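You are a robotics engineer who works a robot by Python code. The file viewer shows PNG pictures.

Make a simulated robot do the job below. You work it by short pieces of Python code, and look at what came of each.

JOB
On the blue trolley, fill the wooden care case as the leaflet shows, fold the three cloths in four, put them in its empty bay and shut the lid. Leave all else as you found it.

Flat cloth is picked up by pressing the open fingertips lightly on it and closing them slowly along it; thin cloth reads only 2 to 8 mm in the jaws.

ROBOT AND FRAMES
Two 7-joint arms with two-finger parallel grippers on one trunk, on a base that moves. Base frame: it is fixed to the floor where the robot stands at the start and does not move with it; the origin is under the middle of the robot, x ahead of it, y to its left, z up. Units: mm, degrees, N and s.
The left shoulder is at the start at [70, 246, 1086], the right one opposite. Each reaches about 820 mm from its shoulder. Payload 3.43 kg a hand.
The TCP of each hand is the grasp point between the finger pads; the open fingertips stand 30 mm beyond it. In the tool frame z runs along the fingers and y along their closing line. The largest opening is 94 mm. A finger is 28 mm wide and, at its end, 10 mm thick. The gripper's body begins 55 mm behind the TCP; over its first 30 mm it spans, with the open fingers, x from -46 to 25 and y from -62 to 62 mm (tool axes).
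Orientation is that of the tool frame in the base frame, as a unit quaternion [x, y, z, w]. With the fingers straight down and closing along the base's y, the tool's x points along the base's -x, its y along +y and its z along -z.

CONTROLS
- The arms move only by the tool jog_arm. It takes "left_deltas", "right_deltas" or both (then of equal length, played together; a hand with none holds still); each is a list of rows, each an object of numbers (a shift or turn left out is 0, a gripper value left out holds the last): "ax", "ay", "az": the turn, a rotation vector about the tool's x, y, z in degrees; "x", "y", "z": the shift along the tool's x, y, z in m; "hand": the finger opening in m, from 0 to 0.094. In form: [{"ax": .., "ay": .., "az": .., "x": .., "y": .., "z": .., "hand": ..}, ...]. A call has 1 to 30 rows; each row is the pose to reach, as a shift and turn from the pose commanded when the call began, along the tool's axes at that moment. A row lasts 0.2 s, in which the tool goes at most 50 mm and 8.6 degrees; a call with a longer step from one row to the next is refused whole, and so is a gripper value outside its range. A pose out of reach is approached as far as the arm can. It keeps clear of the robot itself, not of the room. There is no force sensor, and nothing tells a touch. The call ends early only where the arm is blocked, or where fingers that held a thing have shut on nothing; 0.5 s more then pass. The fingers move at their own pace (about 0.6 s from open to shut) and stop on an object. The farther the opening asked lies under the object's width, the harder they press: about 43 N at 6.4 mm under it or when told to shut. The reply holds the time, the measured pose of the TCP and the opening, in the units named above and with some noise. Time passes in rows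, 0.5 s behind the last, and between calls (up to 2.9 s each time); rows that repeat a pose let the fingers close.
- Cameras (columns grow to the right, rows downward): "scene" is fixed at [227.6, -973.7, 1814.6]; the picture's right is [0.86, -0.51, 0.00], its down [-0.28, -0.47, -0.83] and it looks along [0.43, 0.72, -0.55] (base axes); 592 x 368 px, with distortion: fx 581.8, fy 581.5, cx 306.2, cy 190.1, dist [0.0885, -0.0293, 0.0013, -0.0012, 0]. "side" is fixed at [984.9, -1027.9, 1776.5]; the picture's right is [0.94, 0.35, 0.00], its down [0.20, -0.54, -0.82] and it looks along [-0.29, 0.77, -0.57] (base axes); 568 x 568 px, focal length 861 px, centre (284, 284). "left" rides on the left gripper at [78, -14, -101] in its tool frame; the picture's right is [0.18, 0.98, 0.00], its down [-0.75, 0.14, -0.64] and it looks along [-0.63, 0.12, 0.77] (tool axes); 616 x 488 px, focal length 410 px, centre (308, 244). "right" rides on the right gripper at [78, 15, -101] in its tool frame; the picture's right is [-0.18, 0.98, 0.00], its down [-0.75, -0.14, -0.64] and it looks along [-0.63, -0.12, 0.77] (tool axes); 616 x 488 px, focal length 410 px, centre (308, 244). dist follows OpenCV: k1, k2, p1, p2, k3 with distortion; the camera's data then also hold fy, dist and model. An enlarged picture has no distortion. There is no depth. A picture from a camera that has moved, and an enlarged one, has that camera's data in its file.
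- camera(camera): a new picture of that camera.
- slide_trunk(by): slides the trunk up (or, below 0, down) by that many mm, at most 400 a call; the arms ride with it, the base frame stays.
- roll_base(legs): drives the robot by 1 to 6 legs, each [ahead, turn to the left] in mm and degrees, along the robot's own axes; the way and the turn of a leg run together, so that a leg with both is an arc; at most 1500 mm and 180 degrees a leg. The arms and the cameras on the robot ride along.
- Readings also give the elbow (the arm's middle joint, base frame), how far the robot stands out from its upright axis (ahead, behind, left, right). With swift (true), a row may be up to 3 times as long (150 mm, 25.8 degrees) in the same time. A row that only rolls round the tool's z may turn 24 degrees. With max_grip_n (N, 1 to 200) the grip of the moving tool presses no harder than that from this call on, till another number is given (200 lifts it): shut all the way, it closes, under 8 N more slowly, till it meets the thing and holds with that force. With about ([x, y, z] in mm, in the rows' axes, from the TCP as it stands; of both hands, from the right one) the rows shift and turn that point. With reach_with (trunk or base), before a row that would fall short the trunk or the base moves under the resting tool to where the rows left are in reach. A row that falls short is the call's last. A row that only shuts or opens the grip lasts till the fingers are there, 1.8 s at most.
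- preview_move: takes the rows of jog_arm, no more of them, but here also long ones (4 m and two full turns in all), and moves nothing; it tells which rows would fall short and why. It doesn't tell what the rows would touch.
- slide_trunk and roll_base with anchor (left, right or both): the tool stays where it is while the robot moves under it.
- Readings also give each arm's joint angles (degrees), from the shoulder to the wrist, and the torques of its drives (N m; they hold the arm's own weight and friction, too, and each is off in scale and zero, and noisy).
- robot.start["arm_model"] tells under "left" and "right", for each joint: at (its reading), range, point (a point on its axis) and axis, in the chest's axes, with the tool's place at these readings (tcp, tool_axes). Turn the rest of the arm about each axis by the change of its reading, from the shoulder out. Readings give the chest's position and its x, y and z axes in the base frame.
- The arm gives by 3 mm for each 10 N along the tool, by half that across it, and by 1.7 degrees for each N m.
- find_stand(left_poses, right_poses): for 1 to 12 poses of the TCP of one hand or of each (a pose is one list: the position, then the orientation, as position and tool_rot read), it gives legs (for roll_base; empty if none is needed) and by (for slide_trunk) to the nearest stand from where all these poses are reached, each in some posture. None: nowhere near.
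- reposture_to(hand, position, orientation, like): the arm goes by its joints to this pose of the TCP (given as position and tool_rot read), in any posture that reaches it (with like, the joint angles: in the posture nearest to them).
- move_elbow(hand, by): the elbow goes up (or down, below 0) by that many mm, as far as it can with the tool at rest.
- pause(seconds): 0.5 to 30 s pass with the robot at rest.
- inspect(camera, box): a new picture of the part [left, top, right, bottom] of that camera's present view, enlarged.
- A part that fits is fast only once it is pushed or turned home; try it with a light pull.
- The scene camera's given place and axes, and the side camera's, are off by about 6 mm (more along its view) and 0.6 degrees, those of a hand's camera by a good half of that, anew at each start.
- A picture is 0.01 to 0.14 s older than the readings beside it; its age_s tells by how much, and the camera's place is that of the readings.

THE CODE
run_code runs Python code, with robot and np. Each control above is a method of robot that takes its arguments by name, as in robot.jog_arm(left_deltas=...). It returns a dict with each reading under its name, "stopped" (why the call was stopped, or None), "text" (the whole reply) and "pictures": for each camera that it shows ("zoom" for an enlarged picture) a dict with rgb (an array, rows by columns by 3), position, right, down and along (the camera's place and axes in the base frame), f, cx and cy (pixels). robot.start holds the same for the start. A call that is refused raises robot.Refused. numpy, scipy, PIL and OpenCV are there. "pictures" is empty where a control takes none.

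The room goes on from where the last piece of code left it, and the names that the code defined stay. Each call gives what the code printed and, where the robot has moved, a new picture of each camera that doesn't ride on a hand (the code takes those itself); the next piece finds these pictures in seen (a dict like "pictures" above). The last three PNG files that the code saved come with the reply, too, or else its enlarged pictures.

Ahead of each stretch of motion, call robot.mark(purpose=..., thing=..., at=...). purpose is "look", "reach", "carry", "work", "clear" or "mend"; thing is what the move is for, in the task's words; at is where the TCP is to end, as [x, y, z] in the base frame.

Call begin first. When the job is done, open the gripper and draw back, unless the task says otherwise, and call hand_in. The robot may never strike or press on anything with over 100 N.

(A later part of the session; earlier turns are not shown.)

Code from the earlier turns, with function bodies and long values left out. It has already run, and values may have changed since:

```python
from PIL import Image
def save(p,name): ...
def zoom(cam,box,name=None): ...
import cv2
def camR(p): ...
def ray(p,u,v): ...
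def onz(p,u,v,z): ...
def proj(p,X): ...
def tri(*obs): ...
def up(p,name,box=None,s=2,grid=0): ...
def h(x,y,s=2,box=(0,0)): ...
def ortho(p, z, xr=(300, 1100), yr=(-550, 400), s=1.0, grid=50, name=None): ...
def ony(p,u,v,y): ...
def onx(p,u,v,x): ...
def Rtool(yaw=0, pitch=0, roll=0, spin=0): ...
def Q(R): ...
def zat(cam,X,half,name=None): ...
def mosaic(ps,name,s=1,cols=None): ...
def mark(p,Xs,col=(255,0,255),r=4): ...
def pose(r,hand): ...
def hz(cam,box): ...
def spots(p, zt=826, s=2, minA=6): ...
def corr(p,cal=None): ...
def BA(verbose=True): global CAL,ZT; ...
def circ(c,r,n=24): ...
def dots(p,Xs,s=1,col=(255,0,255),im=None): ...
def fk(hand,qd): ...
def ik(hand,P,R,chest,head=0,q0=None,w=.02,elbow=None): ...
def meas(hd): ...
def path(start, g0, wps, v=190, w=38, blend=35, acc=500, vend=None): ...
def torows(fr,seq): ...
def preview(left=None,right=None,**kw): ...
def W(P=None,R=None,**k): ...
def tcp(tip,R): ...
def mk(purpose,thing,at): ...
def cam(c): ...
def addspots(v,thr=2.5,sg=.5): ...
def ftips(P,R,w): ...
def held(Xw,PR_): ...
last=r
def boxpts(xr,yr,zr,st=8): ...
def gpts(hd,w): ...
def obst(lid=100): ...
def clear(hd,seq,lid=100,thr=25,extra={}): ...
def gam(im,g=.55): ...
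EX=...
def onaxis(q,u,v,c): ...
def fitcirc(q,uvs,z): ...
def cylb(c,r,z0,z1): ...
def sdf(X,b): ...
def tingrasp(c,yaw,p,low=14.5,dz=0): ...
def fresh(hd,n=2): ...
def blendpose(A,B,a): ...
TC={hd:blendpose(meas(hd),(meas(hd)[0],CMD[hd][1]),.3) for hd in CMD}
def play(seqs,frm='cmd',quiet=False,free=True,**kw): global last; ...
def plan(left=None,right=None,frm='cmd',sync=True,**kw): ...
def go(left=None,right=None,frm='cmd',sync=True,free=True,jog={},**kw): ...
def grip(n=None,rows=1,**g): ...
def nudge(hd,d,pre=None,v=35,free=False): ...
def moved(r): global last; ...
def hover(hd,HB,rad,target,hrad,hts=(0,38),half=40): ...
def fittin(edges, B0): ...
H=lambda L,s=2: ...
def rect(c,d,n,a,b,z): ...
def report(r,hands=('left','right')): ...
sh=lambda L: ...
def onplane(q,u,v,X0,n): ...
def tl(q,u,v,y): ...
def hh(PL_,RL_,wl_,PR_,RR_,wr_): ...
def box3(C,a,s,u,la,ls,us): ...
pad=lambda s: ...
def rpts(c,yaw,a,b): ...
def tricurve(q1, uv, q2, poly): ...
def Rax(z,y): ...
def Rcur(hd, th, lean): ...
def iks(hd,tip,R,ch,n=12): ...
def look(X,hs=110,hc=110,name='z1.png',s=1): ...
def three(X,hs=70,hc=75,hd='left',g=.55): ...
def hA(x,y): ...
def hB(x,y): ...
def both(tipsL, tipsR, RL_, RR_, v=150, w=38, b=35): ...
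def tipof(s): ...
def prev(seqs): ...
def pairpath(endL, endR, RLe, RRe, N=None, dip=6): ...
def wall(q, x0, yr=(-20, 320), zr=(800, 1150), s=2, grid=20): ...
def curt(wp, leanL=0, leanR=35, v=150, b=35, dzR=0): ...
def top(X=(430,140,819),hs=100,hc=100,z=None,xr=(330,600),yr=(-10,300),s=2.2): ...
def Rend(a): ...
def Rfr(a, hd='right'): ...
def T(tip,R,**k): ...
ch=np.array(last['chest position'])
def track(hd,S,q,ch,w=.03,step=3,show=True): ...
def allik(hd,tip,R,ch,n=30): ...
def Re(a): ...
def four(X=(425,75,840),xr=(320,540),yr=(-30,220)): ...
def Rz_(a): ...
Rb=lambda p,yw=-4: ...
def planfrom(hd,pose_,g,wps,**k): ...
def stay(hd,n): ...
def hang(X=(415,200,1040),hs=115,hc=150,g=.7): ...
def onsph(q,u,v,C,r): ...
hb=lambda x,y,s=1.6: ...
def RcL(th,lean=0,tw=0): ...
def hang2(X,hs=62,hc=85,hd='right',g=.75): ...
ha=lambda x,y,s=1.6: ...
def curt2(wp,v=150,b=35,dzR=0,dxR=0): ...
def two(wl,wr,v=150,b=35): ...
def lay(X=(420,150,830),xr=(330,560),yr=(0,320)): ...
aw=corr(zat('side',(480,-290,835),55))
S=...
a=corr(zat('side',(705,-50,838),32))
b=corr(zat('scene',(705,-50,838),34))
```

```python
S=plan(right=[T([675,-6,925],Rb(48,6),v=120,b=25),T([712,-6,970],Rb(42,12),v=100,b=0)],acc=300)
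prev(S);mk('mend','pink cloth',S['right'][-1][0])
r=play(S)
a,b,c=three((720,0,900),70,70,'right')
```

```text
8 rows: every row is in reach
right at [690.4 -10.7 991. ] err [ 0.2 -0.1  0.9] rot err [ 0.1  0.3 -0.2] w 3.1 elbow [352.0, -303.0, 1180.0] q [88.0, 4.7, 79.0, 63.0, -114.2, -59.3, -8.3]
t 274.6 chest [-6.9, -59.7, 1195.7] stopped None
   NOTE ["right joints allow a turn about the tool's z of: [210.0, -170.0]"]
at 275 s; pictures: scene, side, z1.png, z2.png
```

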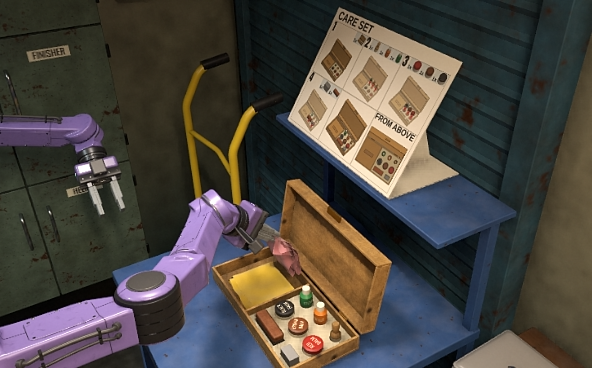

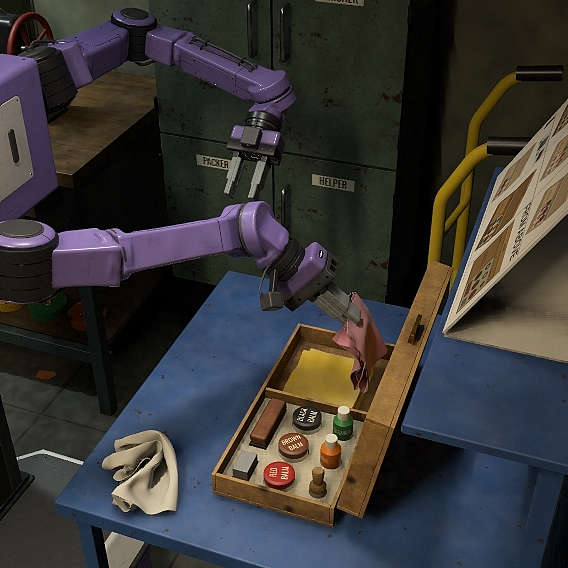

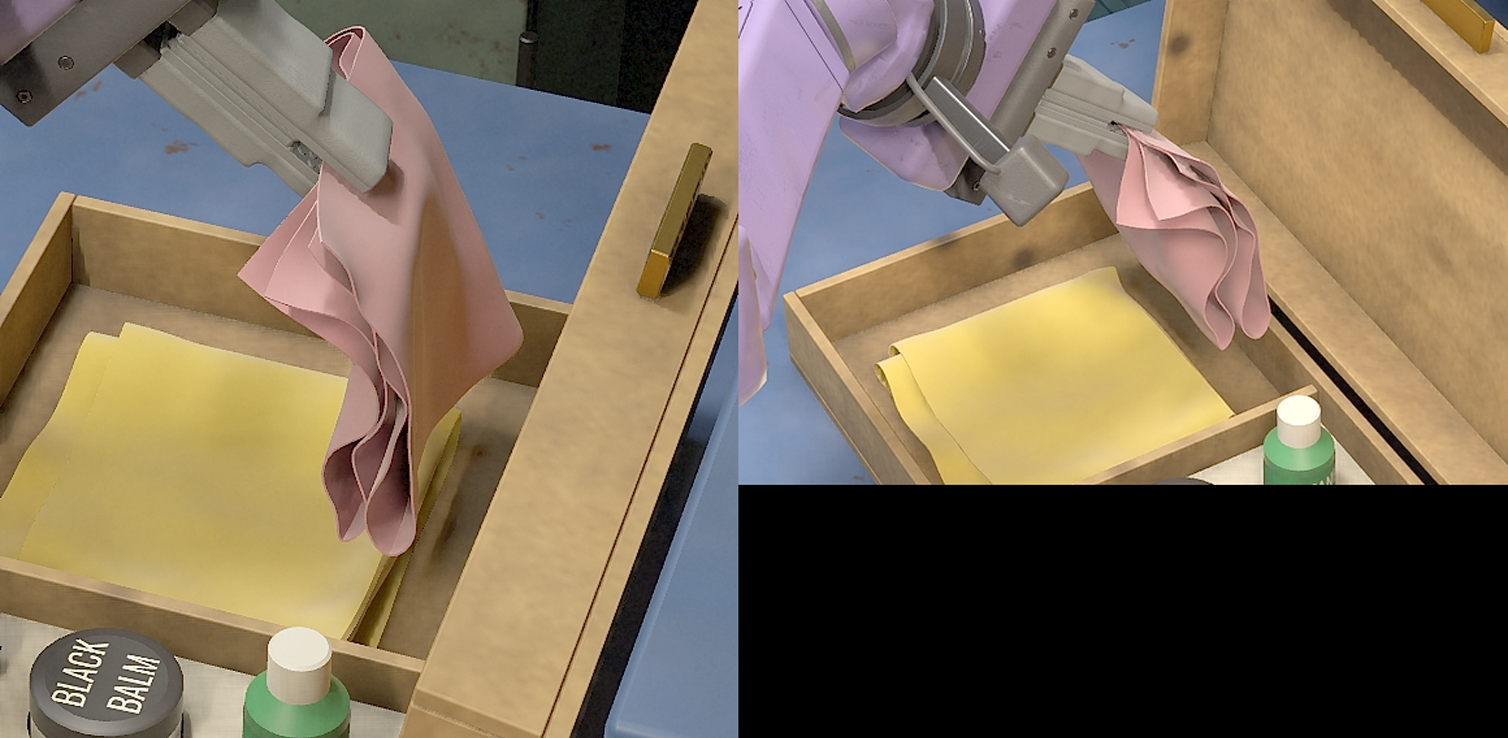

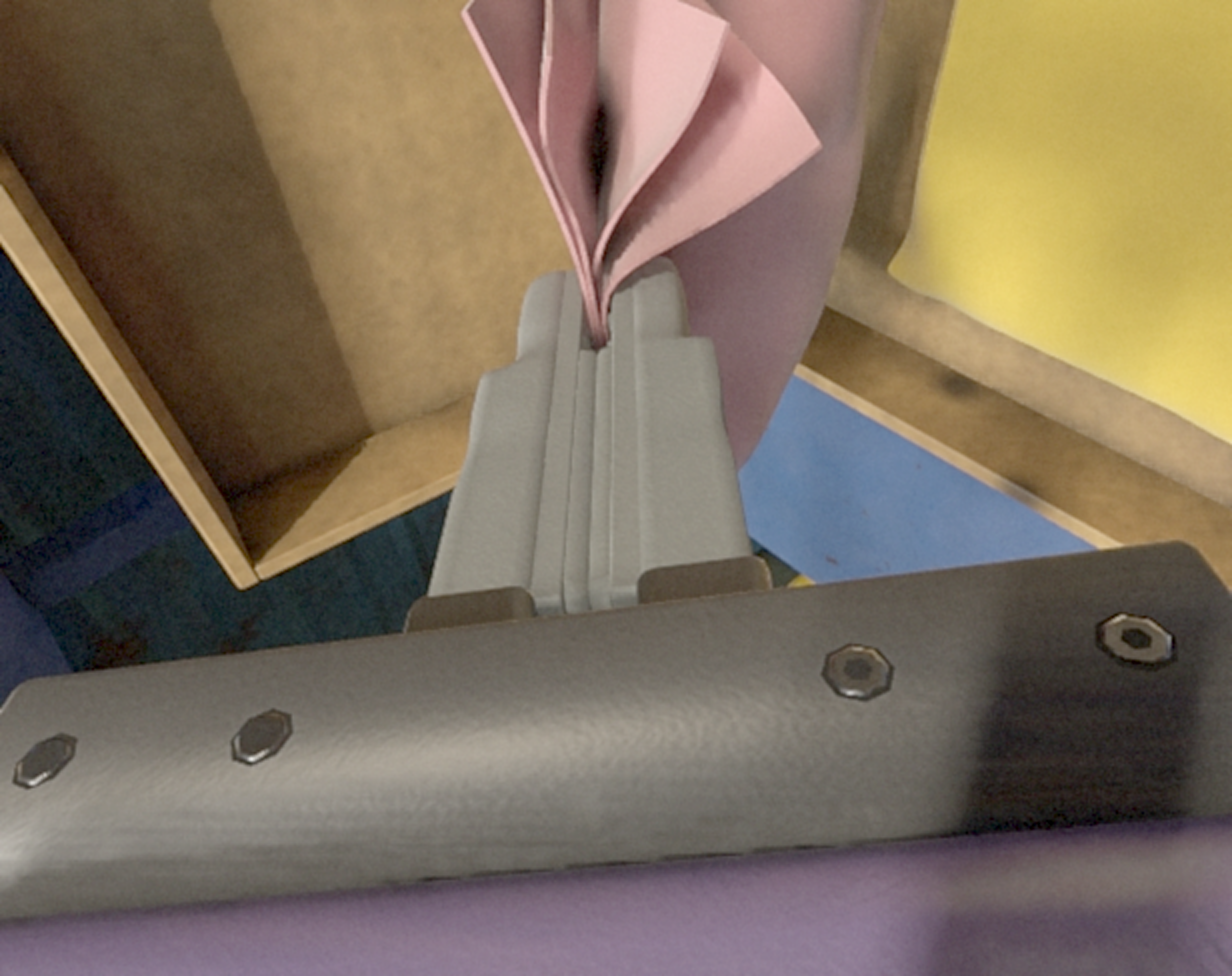

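```python
for nm,pa,pb in (('loop1',(347,541),(1222,349)),('loop2',(394,555),(1257,339))):
    print(nm,tri((a,*hA(*pa)),(b,*hB(*pb))))
for y in (55,62,70): print(y,ony(a,*hA(522,340),y))
print('yellow',[onz(a,*hA(*p),831).round() for p in[(461,415),(380,645),(350,636)]])
```

```text
loop1 (array([728.8, -57.4, 874.5]), [0.1, 0.1])
loop2 (array([744. , -61. , 876.5]), [0.3, 0.3])
55 [751.7  55.  870.7]
62 [750.2  62.  864.8]
70 [748.5  70.  858.1]
yellow [array([733.,  59., 831.]), array([739., -52., 831.]), array([730., -51., 831.])]
at 275 s; pictures: none, as the robot has not moved
```

```python
S=plan(right=[T([721,-6,955],Rb(42,18),v=50,b=5),T([721,-6,930],Rb(43,18),v=50,b=3),T([697,-6,919],Rb(46,14),v=70,b=10),T([668,-6,894],Rb(51,6),v=80,b=15),T([646,-7,866],Rb(57,1),v=70)],acc=300)
prev(S);clear('right',S['right'],extra=EX)
mk('carry','pink cloth',S['right'][-1][0])
r=play(S)
a,b,c=three((685,-10,845),60,65,'right')
```

```text
12 rows: every row is in reach
right 12 rows; near: {}
right at [629.4  -7.9 890.7] err [-0.3 -0.6 -0.5] rot err [-0.2  0.  -0. ] w 3.1 elbow [347.0, -278.0, 1143.0] q [81.0, -0.2, 76.6, 60.3, -104.3, -71.7, 3.3]
t 277.7 chest [-6.9, -59.7, 1194.8] stopped None
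   NOTE ["right joints allow a turn about the tool's z of: [190.0, -170.0]"]
at 278 s; pictures: scene, side, z1.png, z2.png
```

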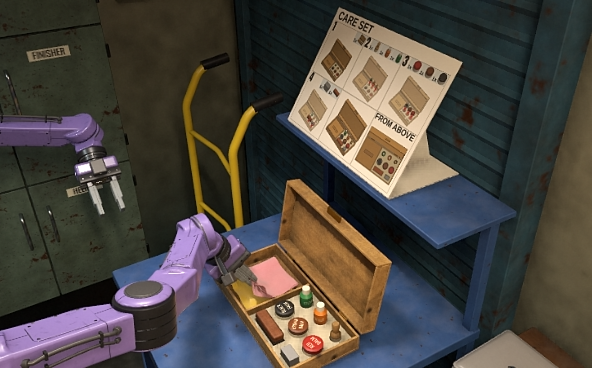

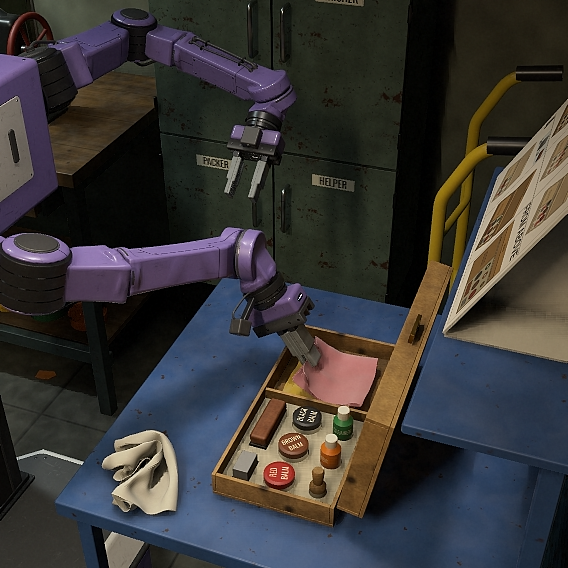

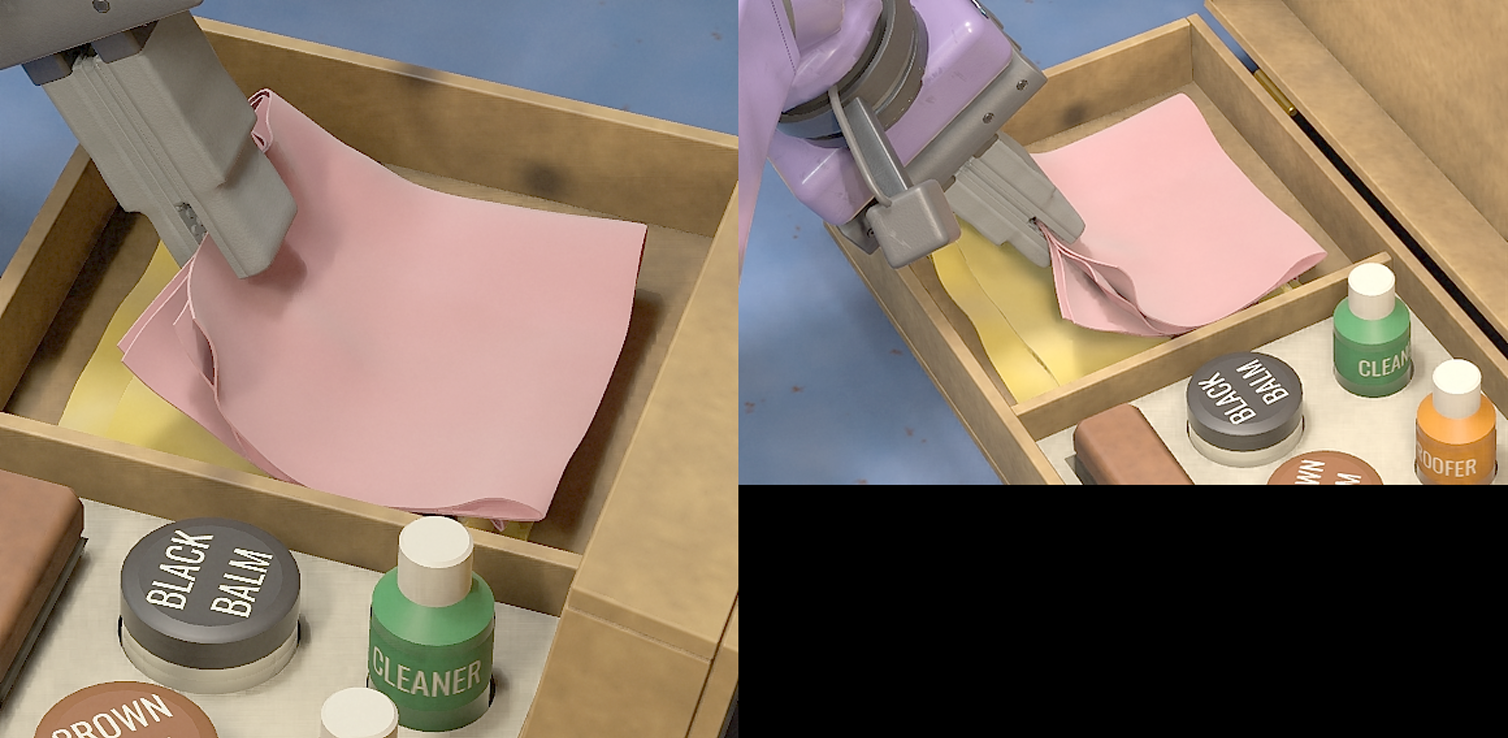

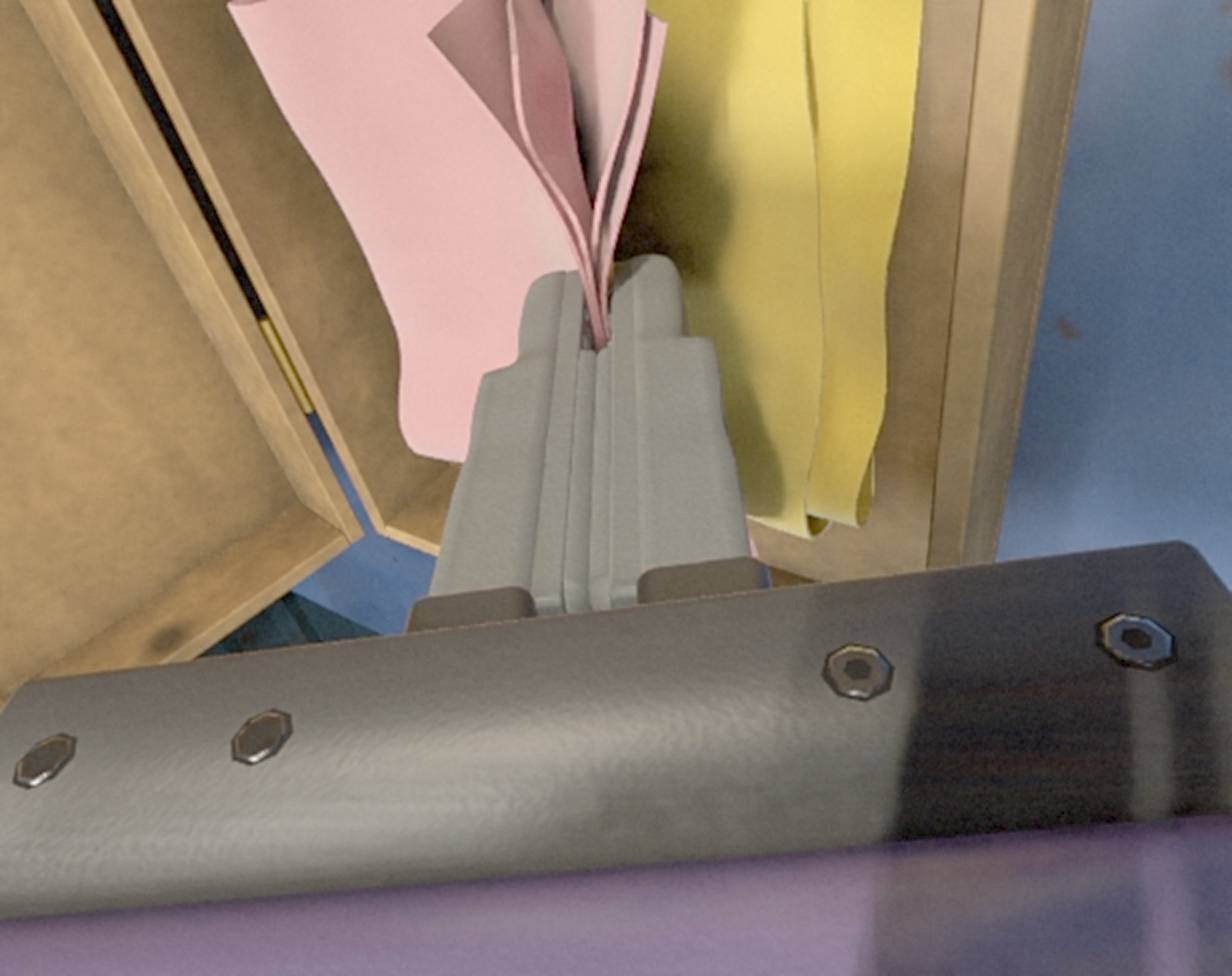

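```python
a=corr(zat('side',(725,-50,840),24));b=corr(zat('scene',(725,-50,840),26))
mosaic([gam(a['rgb'],.7),gam(b['rgb'],1.0)],'z1.png',1.6)
```

```text
at 278 s; pictures: z1.png
```

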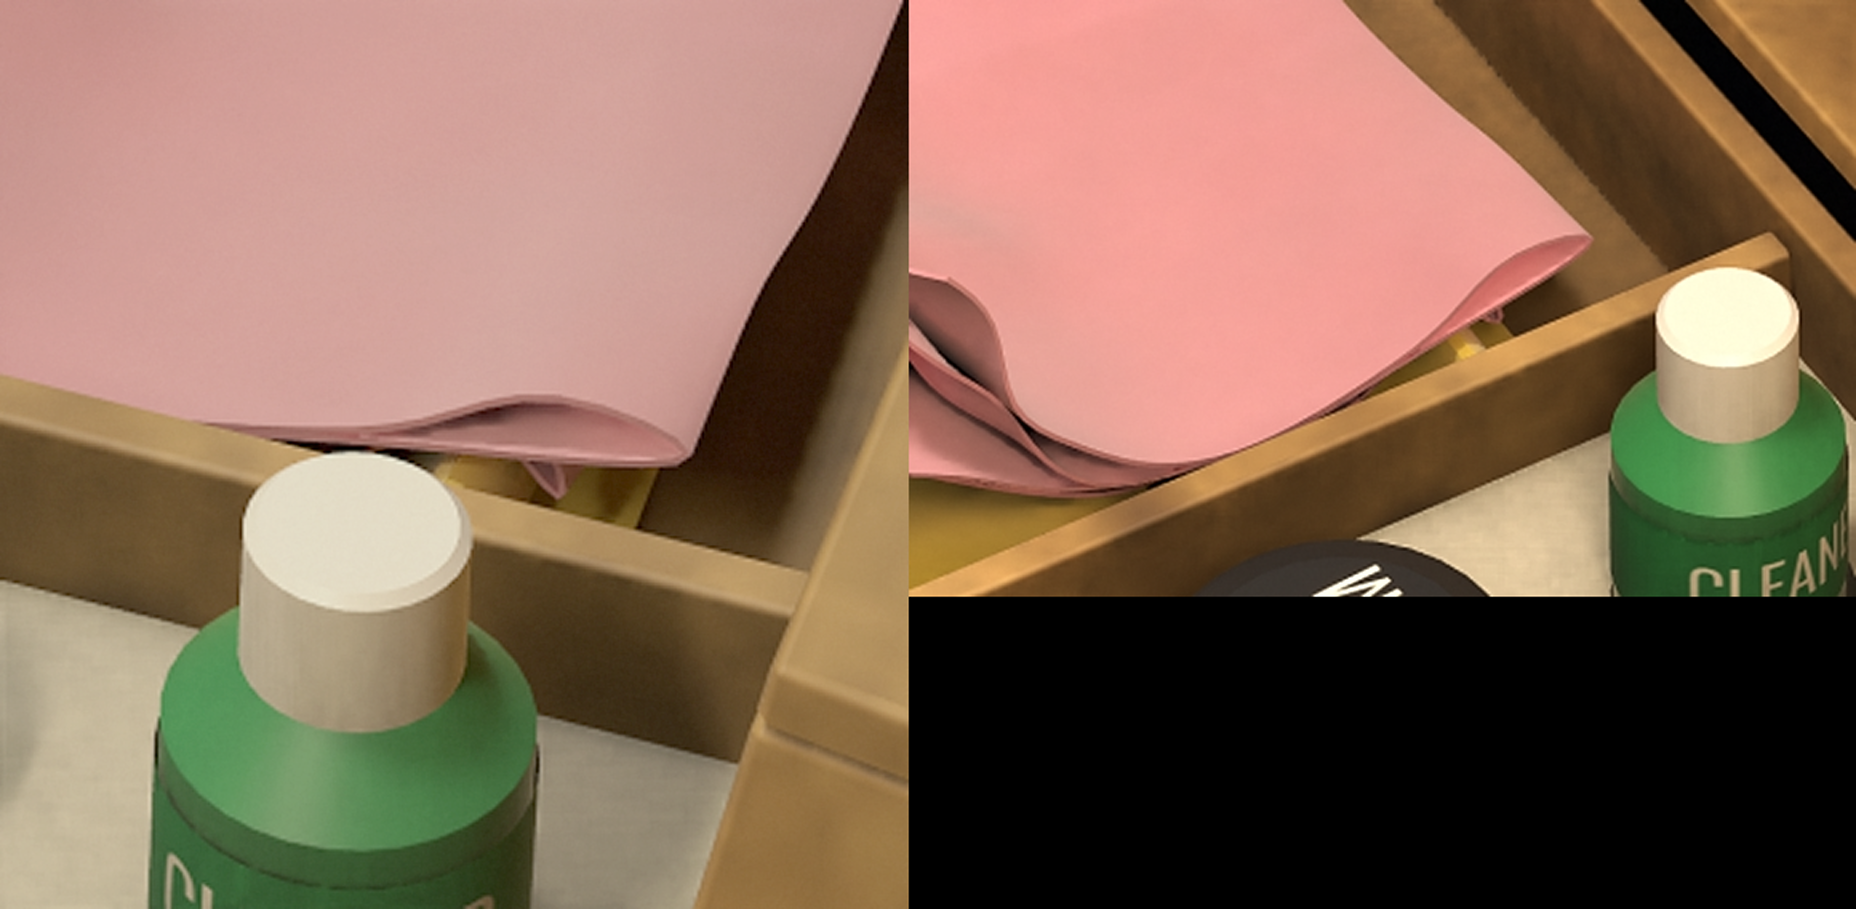

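```python
print(tri((a,*ha(560,497)),(b,*hb(1497,320))),tri((a,*ha(690,457)),(b,*hb(1592,238))))
S=plan(right=[T([634,-6,853],Rb(62,0),v=50,b=5),T([631,-5,843],Rb(66,0),v=40)],acc=300)
prev(S);clear('right',S['right'],extra=EX);clear('right',[(*S['right'][-1][:2],12)],extra=EX)
mk('carry','pink cloth',S['right'][-1][0])
r=play(S)
a,b,c=three((685,-10,845),60,65,'right')
```

```text
(array([732.9, -55.2, 834.3]), [0.1, 0.1]) (array([744.9, -59.8, 847. ]), [0.1, 0.1])
4 rows: every row is in reach
right 4 rows; near: {('fing', 'front'): (10.6, 3), ('fing', 'table'): (19.6, 3)}
right 1 rows; near: {('fing', 'table'): (17.2, 0), ('fing', 'front'): (4.6, 0)}
right at [619.1  -5.3 869.5] err [ 0.3 -0.3 -0.9] rot err [ 0.1 -0.   0.1] w 3.2 elbow [343.0, -261.0, 1133.0] q [78.7, -3.5, 78.7, 52.6, -94.5, -74.2, -3.8]
t 279.0 chest [-6.8, -59.8, 1194.8] stopped None
   NOTE ["right joints allow a turn about the tool's z of: [180.0, -160.0]"]
at 279 s; pictures: scene, side, z1.png, z2.png
```

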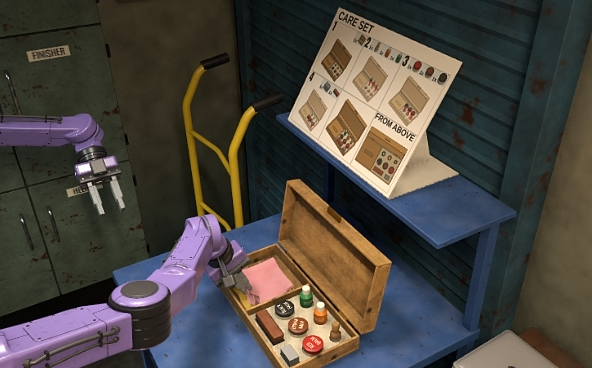

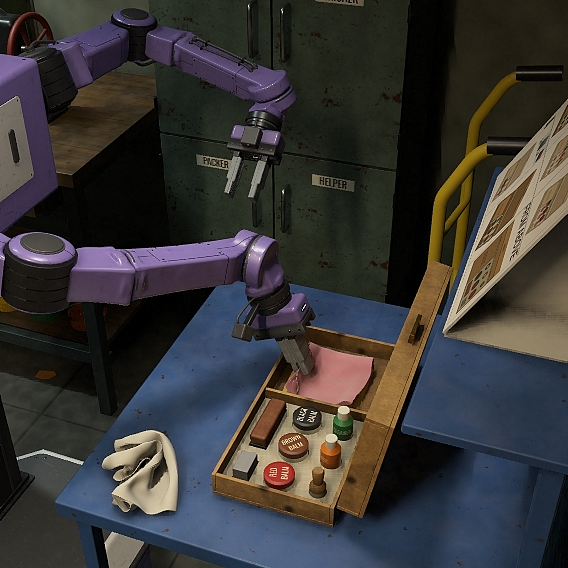

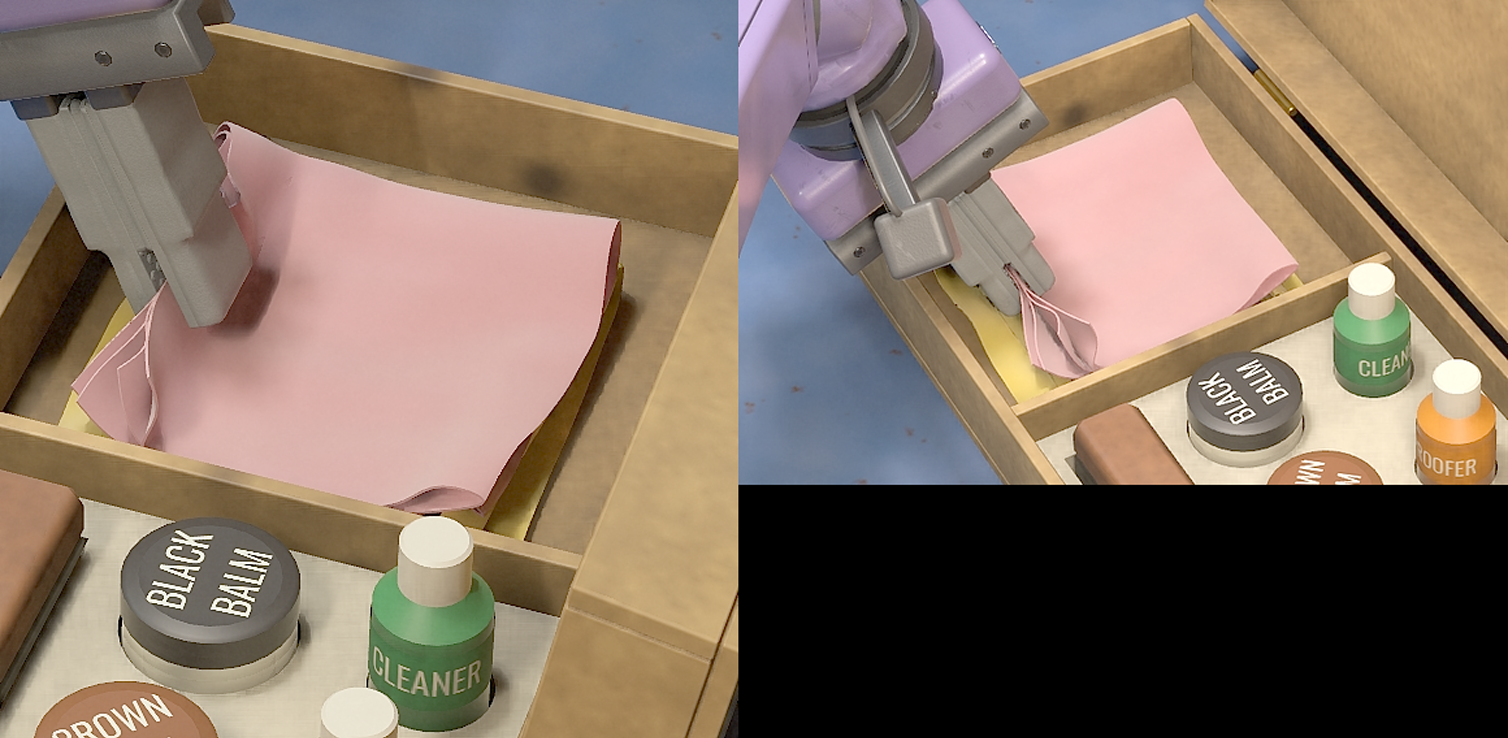

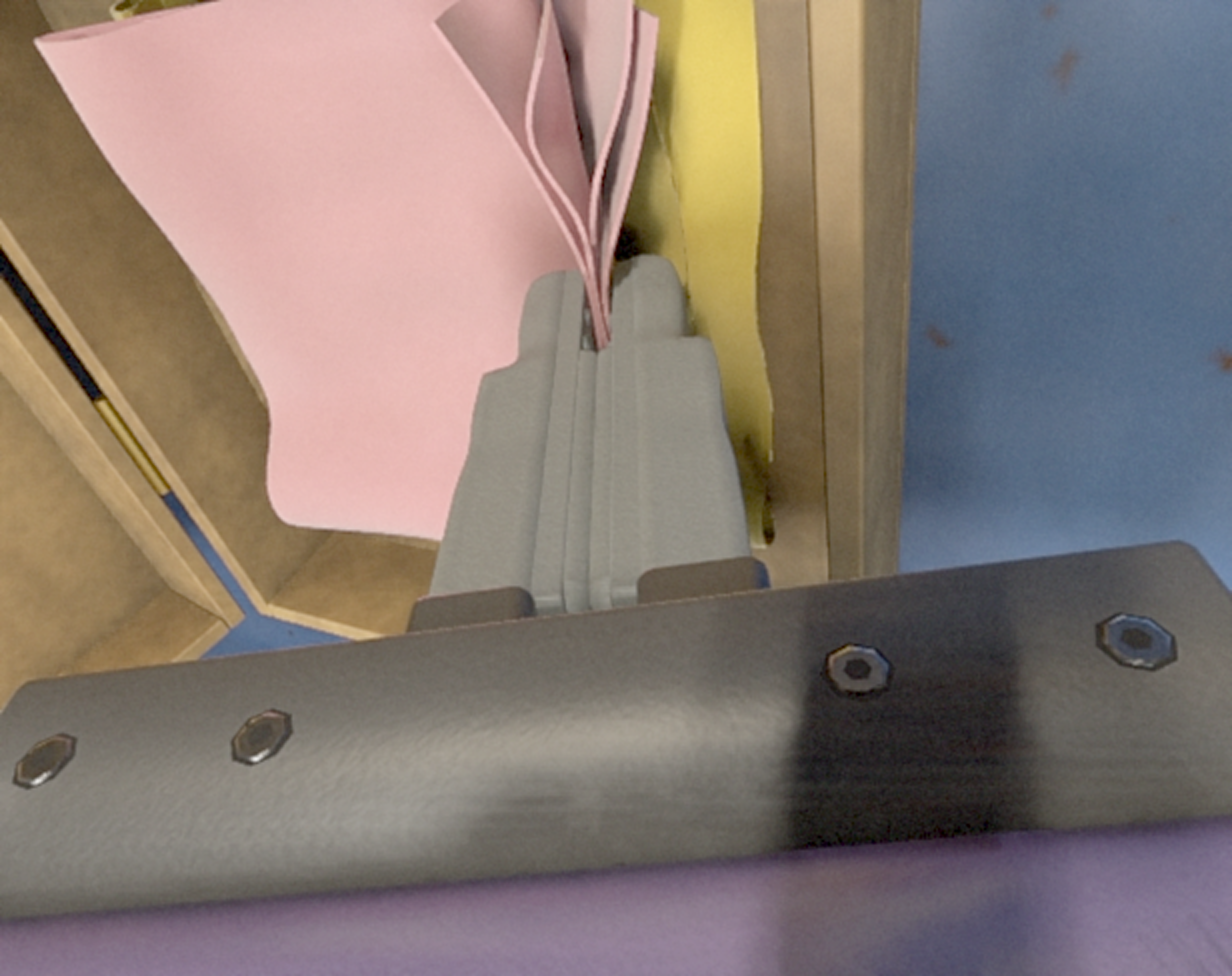

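```python
for nm,p in (('low',(290,885)),('raised',(300,612)),('edgeL',(285,785)),('edgeR',(955,960)),('edgeM',(690,995)),('loop',(440,970))):
    print(nm,[onz(aw,*h(*p),z).round().tolist() for z in(820,830,840,850,860)])
l=corr(hz('left',[270,95,380,180]));Image.fromarray(cv2.resize(gam(l['rgb'],.8),None,fx=1.8,fy=1.8,interpolation=cv2.INTER_CUBIC)).save('z1.png')
```

```text
low [[463.0, -349.0, 820.0], [468.0, -356.0, 830.0], [474.0, -364.0, 840.0], [479.0, -371.0, 850.0], [485.0, -378.0, 860.0]]
raised [[439.0, -305.0, 820.0], [445.0, -313.0, 830.0], [451.0, -320.0, 840.0], [456.0, -328.0, 850.0], [462.0, -336.0, 860.0]]
edgeL [[453.0, -334.0, 820.0], [459.0, -341.0, 830.0], [464.0, -348.0, 840.0], [470.0, -356.0, 850.0], [475.0, -363.0, 860.0]]
edgeR [[555.0, -329.0, 820.0], [559.0, -336.0, 830.0], [564.0, -343.0, 840.0], [568.0, -351.0, 850.0], [573.0, -358.0, 860.0]]
edgeM [[524.0, -347.0, 820.0], [528.0, -354.0, 830.0], [533.0, -361.0, 840.0], [538.0, -368.0, 850.0], [543.0, -375.0, 860.0]]
loop [[490.0, -355.0, 820.0], [495.0, -362.0, 830.0], [500.0, -369.0, 840.0], [505.0, -376.0, 850.0], [510.0, -383.0, 860.0]]
at 279 s; pictures: z1.png
```

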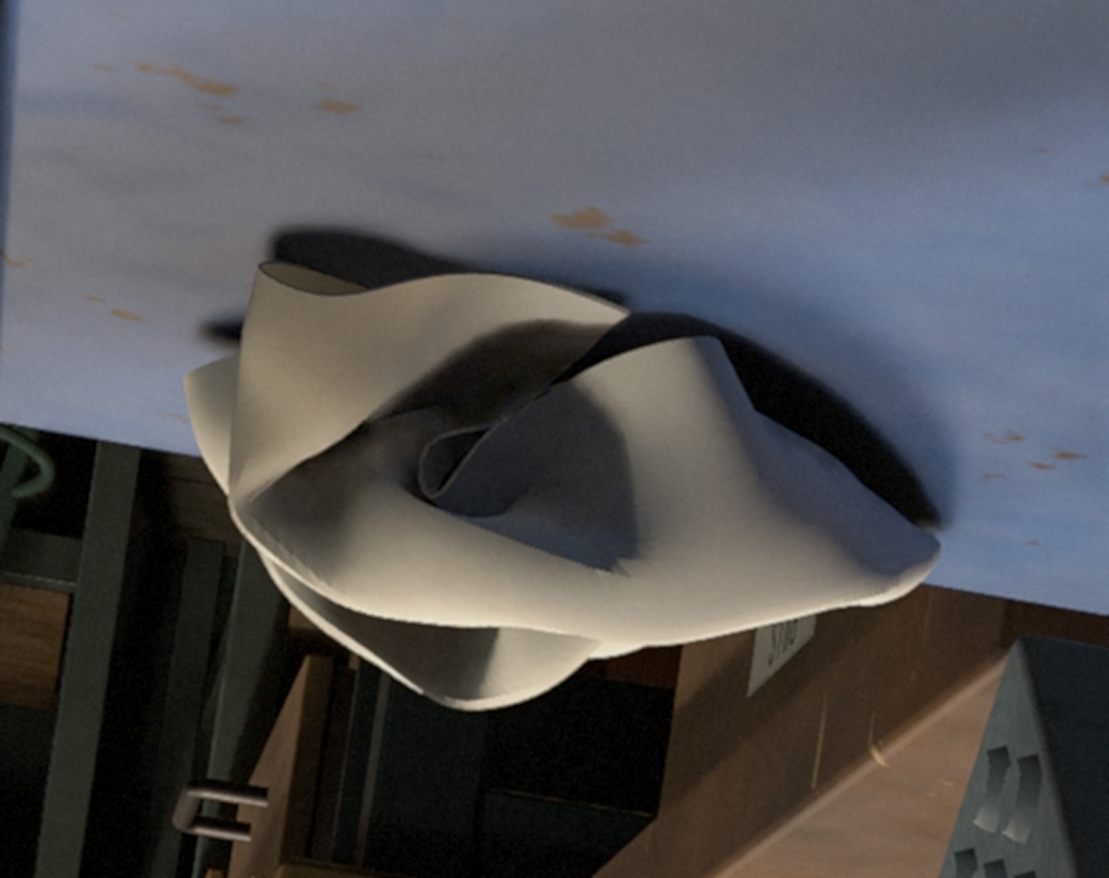

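```python
print(onz(l,*h(630,315,1.8),821),onz(l,*h(630,315,1.8),826))
P,R=TC['right']
rel=[(P+[0,0,1.5],R,11),(P+[-.5,0,4],R,11)]
SR=rel+planfrom('right',(P+[-.5,0,4],R),11,[W(P+[-9,0,25],R,g=11,v=70,b=10),W(P+[-35,-15,85],Rz_(-8)@Rfr(72),g=18,b=35),T([440,-300,935],Rtool(10,8),g=30)])
prev({'right':SR});clear('right',SR,extra=EX);o=track('right',SR,np.array(last['right_joint angles']),ch,step=3)
mk('clear','pink cloth',SR[-1][0])
r=play({'right':SR})
a,b=look((680,0,840),65,70,s=1.3)
c=corr(cam('right'));Image.fromarray(cv2.resize(gam(c['rgb'],.9),None,fx=2,fy=2,interpolation=cv2.INTER_CUBIC)).save('z2.png')
```

```text
[ 479.2 -234.   821. ] [ 477.  -217.6  826. ]
17 rows: every row is in reach
right 17 rows; near: {('fing', 'table'): (18.3, 0), ('fing', 'front'): (5.7, 0)}
0 [631.  -5. 844.] [ 79.  -3.  79.  53. -94. -75.  -3.] 0.0 [ 344. -262. 1133.]
3 [622.  -6. 867.] [ 82.  -0.  79.  59. -93. -78.   0.] 0.0 [ 348. -275. 1146.]
6 [581. -44. 927.] [ 90.   9.  81.  75. -78. -92.  20.] 0.0 [ 353. -323. 1187.]
9 [ 535. -128.  929.] [ 93.  27.  78.  96. -74. -92.  44.] 0.0 [ 333. -413. 1204.]
12 [ 488. -212.  932.] [ 96.  46.  75. 112. -73. -91.  62.] 0.0 [ 284. -494. 1211.]
15 [ 444. -292.  935.] [ 99.  65.  74. 123. -71. -90.  73.] 0.0 [ 209. -557. 1207.]
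16 [ 440. -300.  935.] [ 99.  67.  73. 124. -71. -90.  74.] 0.0 [ 200. -562. 1206.]
right at [ 435.8 -300.4  964.6] err [-0.1  0.3 -0.1] rot err [-0.1 -0.2 -0. ] w 30.0 elbow [199.0, -563.0, 1200.0] q [94.9, 67.3, 77.4, 123.6, -71.9, -91.4, 74.3]
t 282.9 chest [-6.7, -59.6, 1194.1] stopped None
   NOTE ["right joints allow a turn about the tool's z of: [100.0, -250.0]"]
at 283 s; pictures: scene, side, z1.png, z2.png
```

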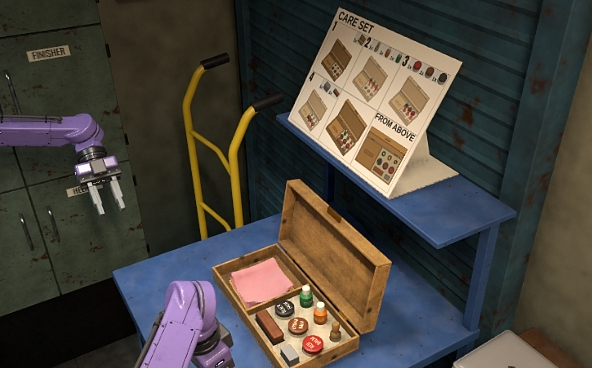

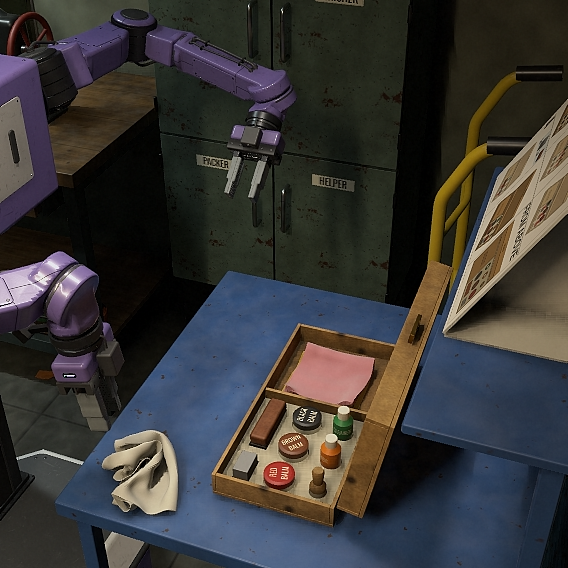

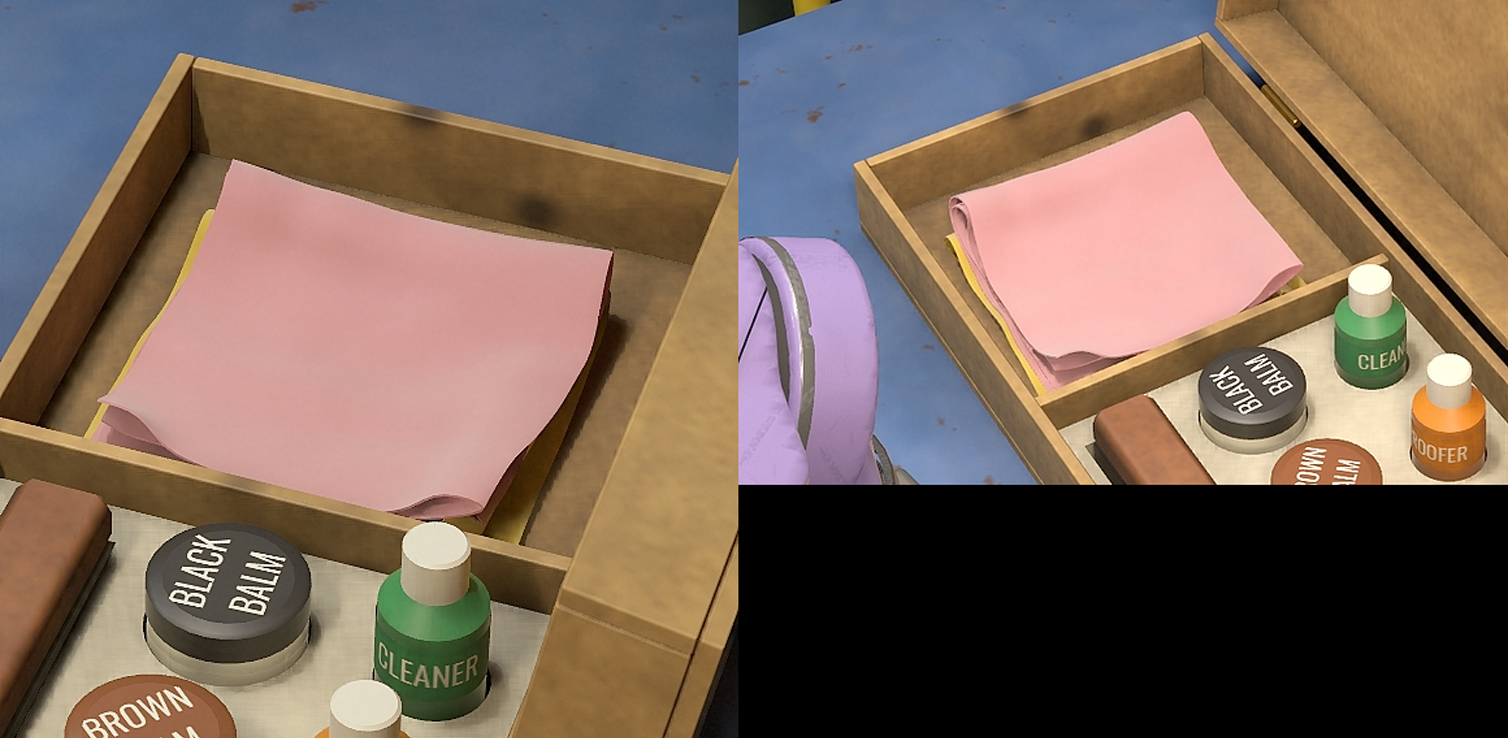

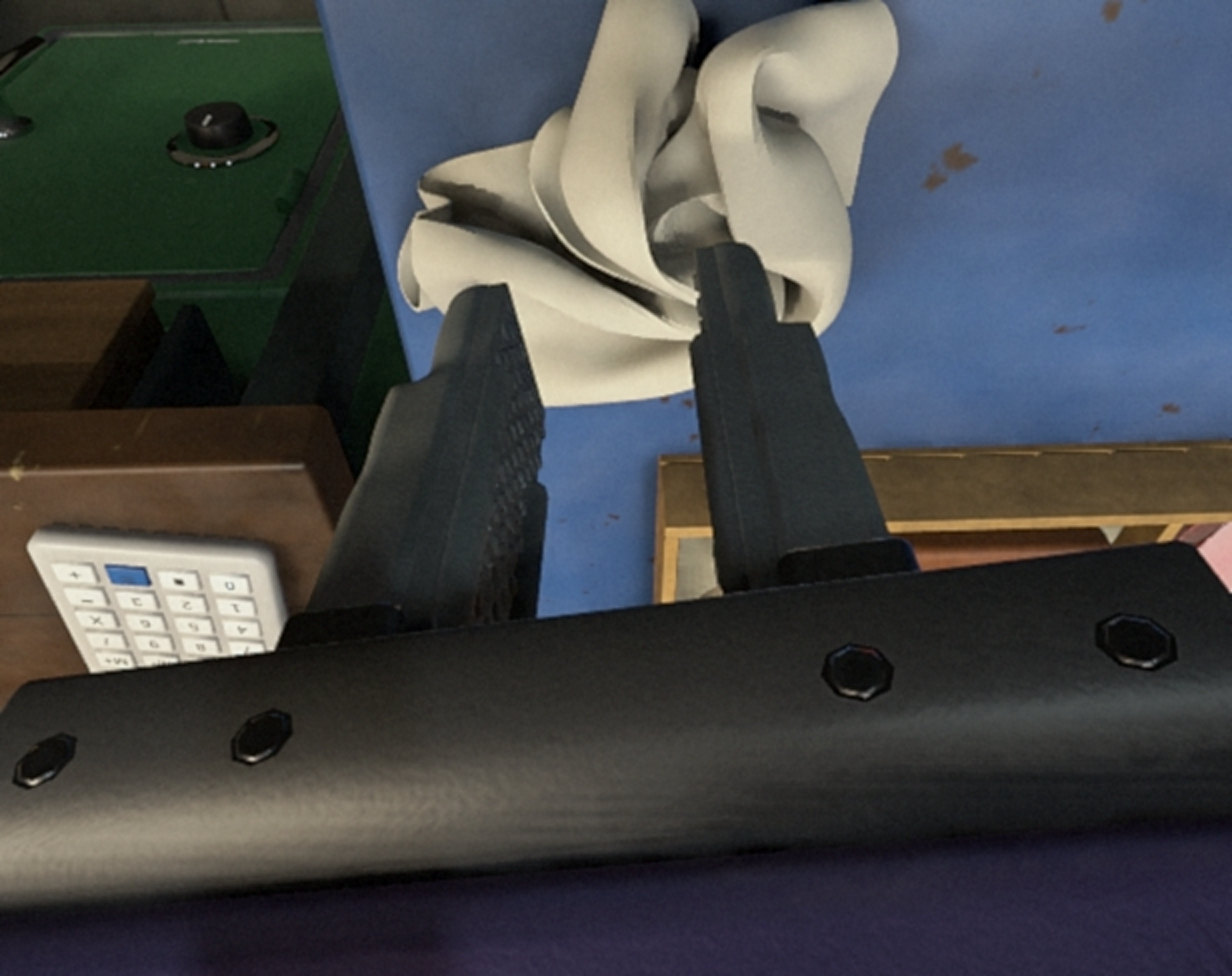

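```python
c1=corr(hz('right',[320,0,470,150]));c2=corr(hz('right',[180,30,330,180]))
mosaic([gam(c2['rgb'],1),gam(c1['rgb'],1)],'z1.png',1.5)
l=corr(hz('left',[270,95,380,180]));Image.fromarray(cv2.resize(gam(l['rgb'],.6),None,fx=1.8,fy=1.8,interpolation=cv2.INTER_CUBIC)).save('z2.png')
print(tri((c,*h(850,205)),(l,*h(630,315,1.8))))
print(tri((c,*h(418,186)),(aw,*h(290,885))),tri((c,*h(418,186)),(aw,*h(285,785))),tri((c,*h(562,110)),(aw,*h(300,612))))
```

```text
(array([ 478.3, -226.6,  823.4]), [0.1, 0.1])
(array([ 467.3, -354.6,  827.7]), [0.2, 0.2]) (array([ 462.9, -350. ,  839.6]), [2.2, 2.2]) (array([ 445.2, -312.2,  829.9]), [0.7, 0.7])
at 283 s; pictures: z1.png, z2.png
```

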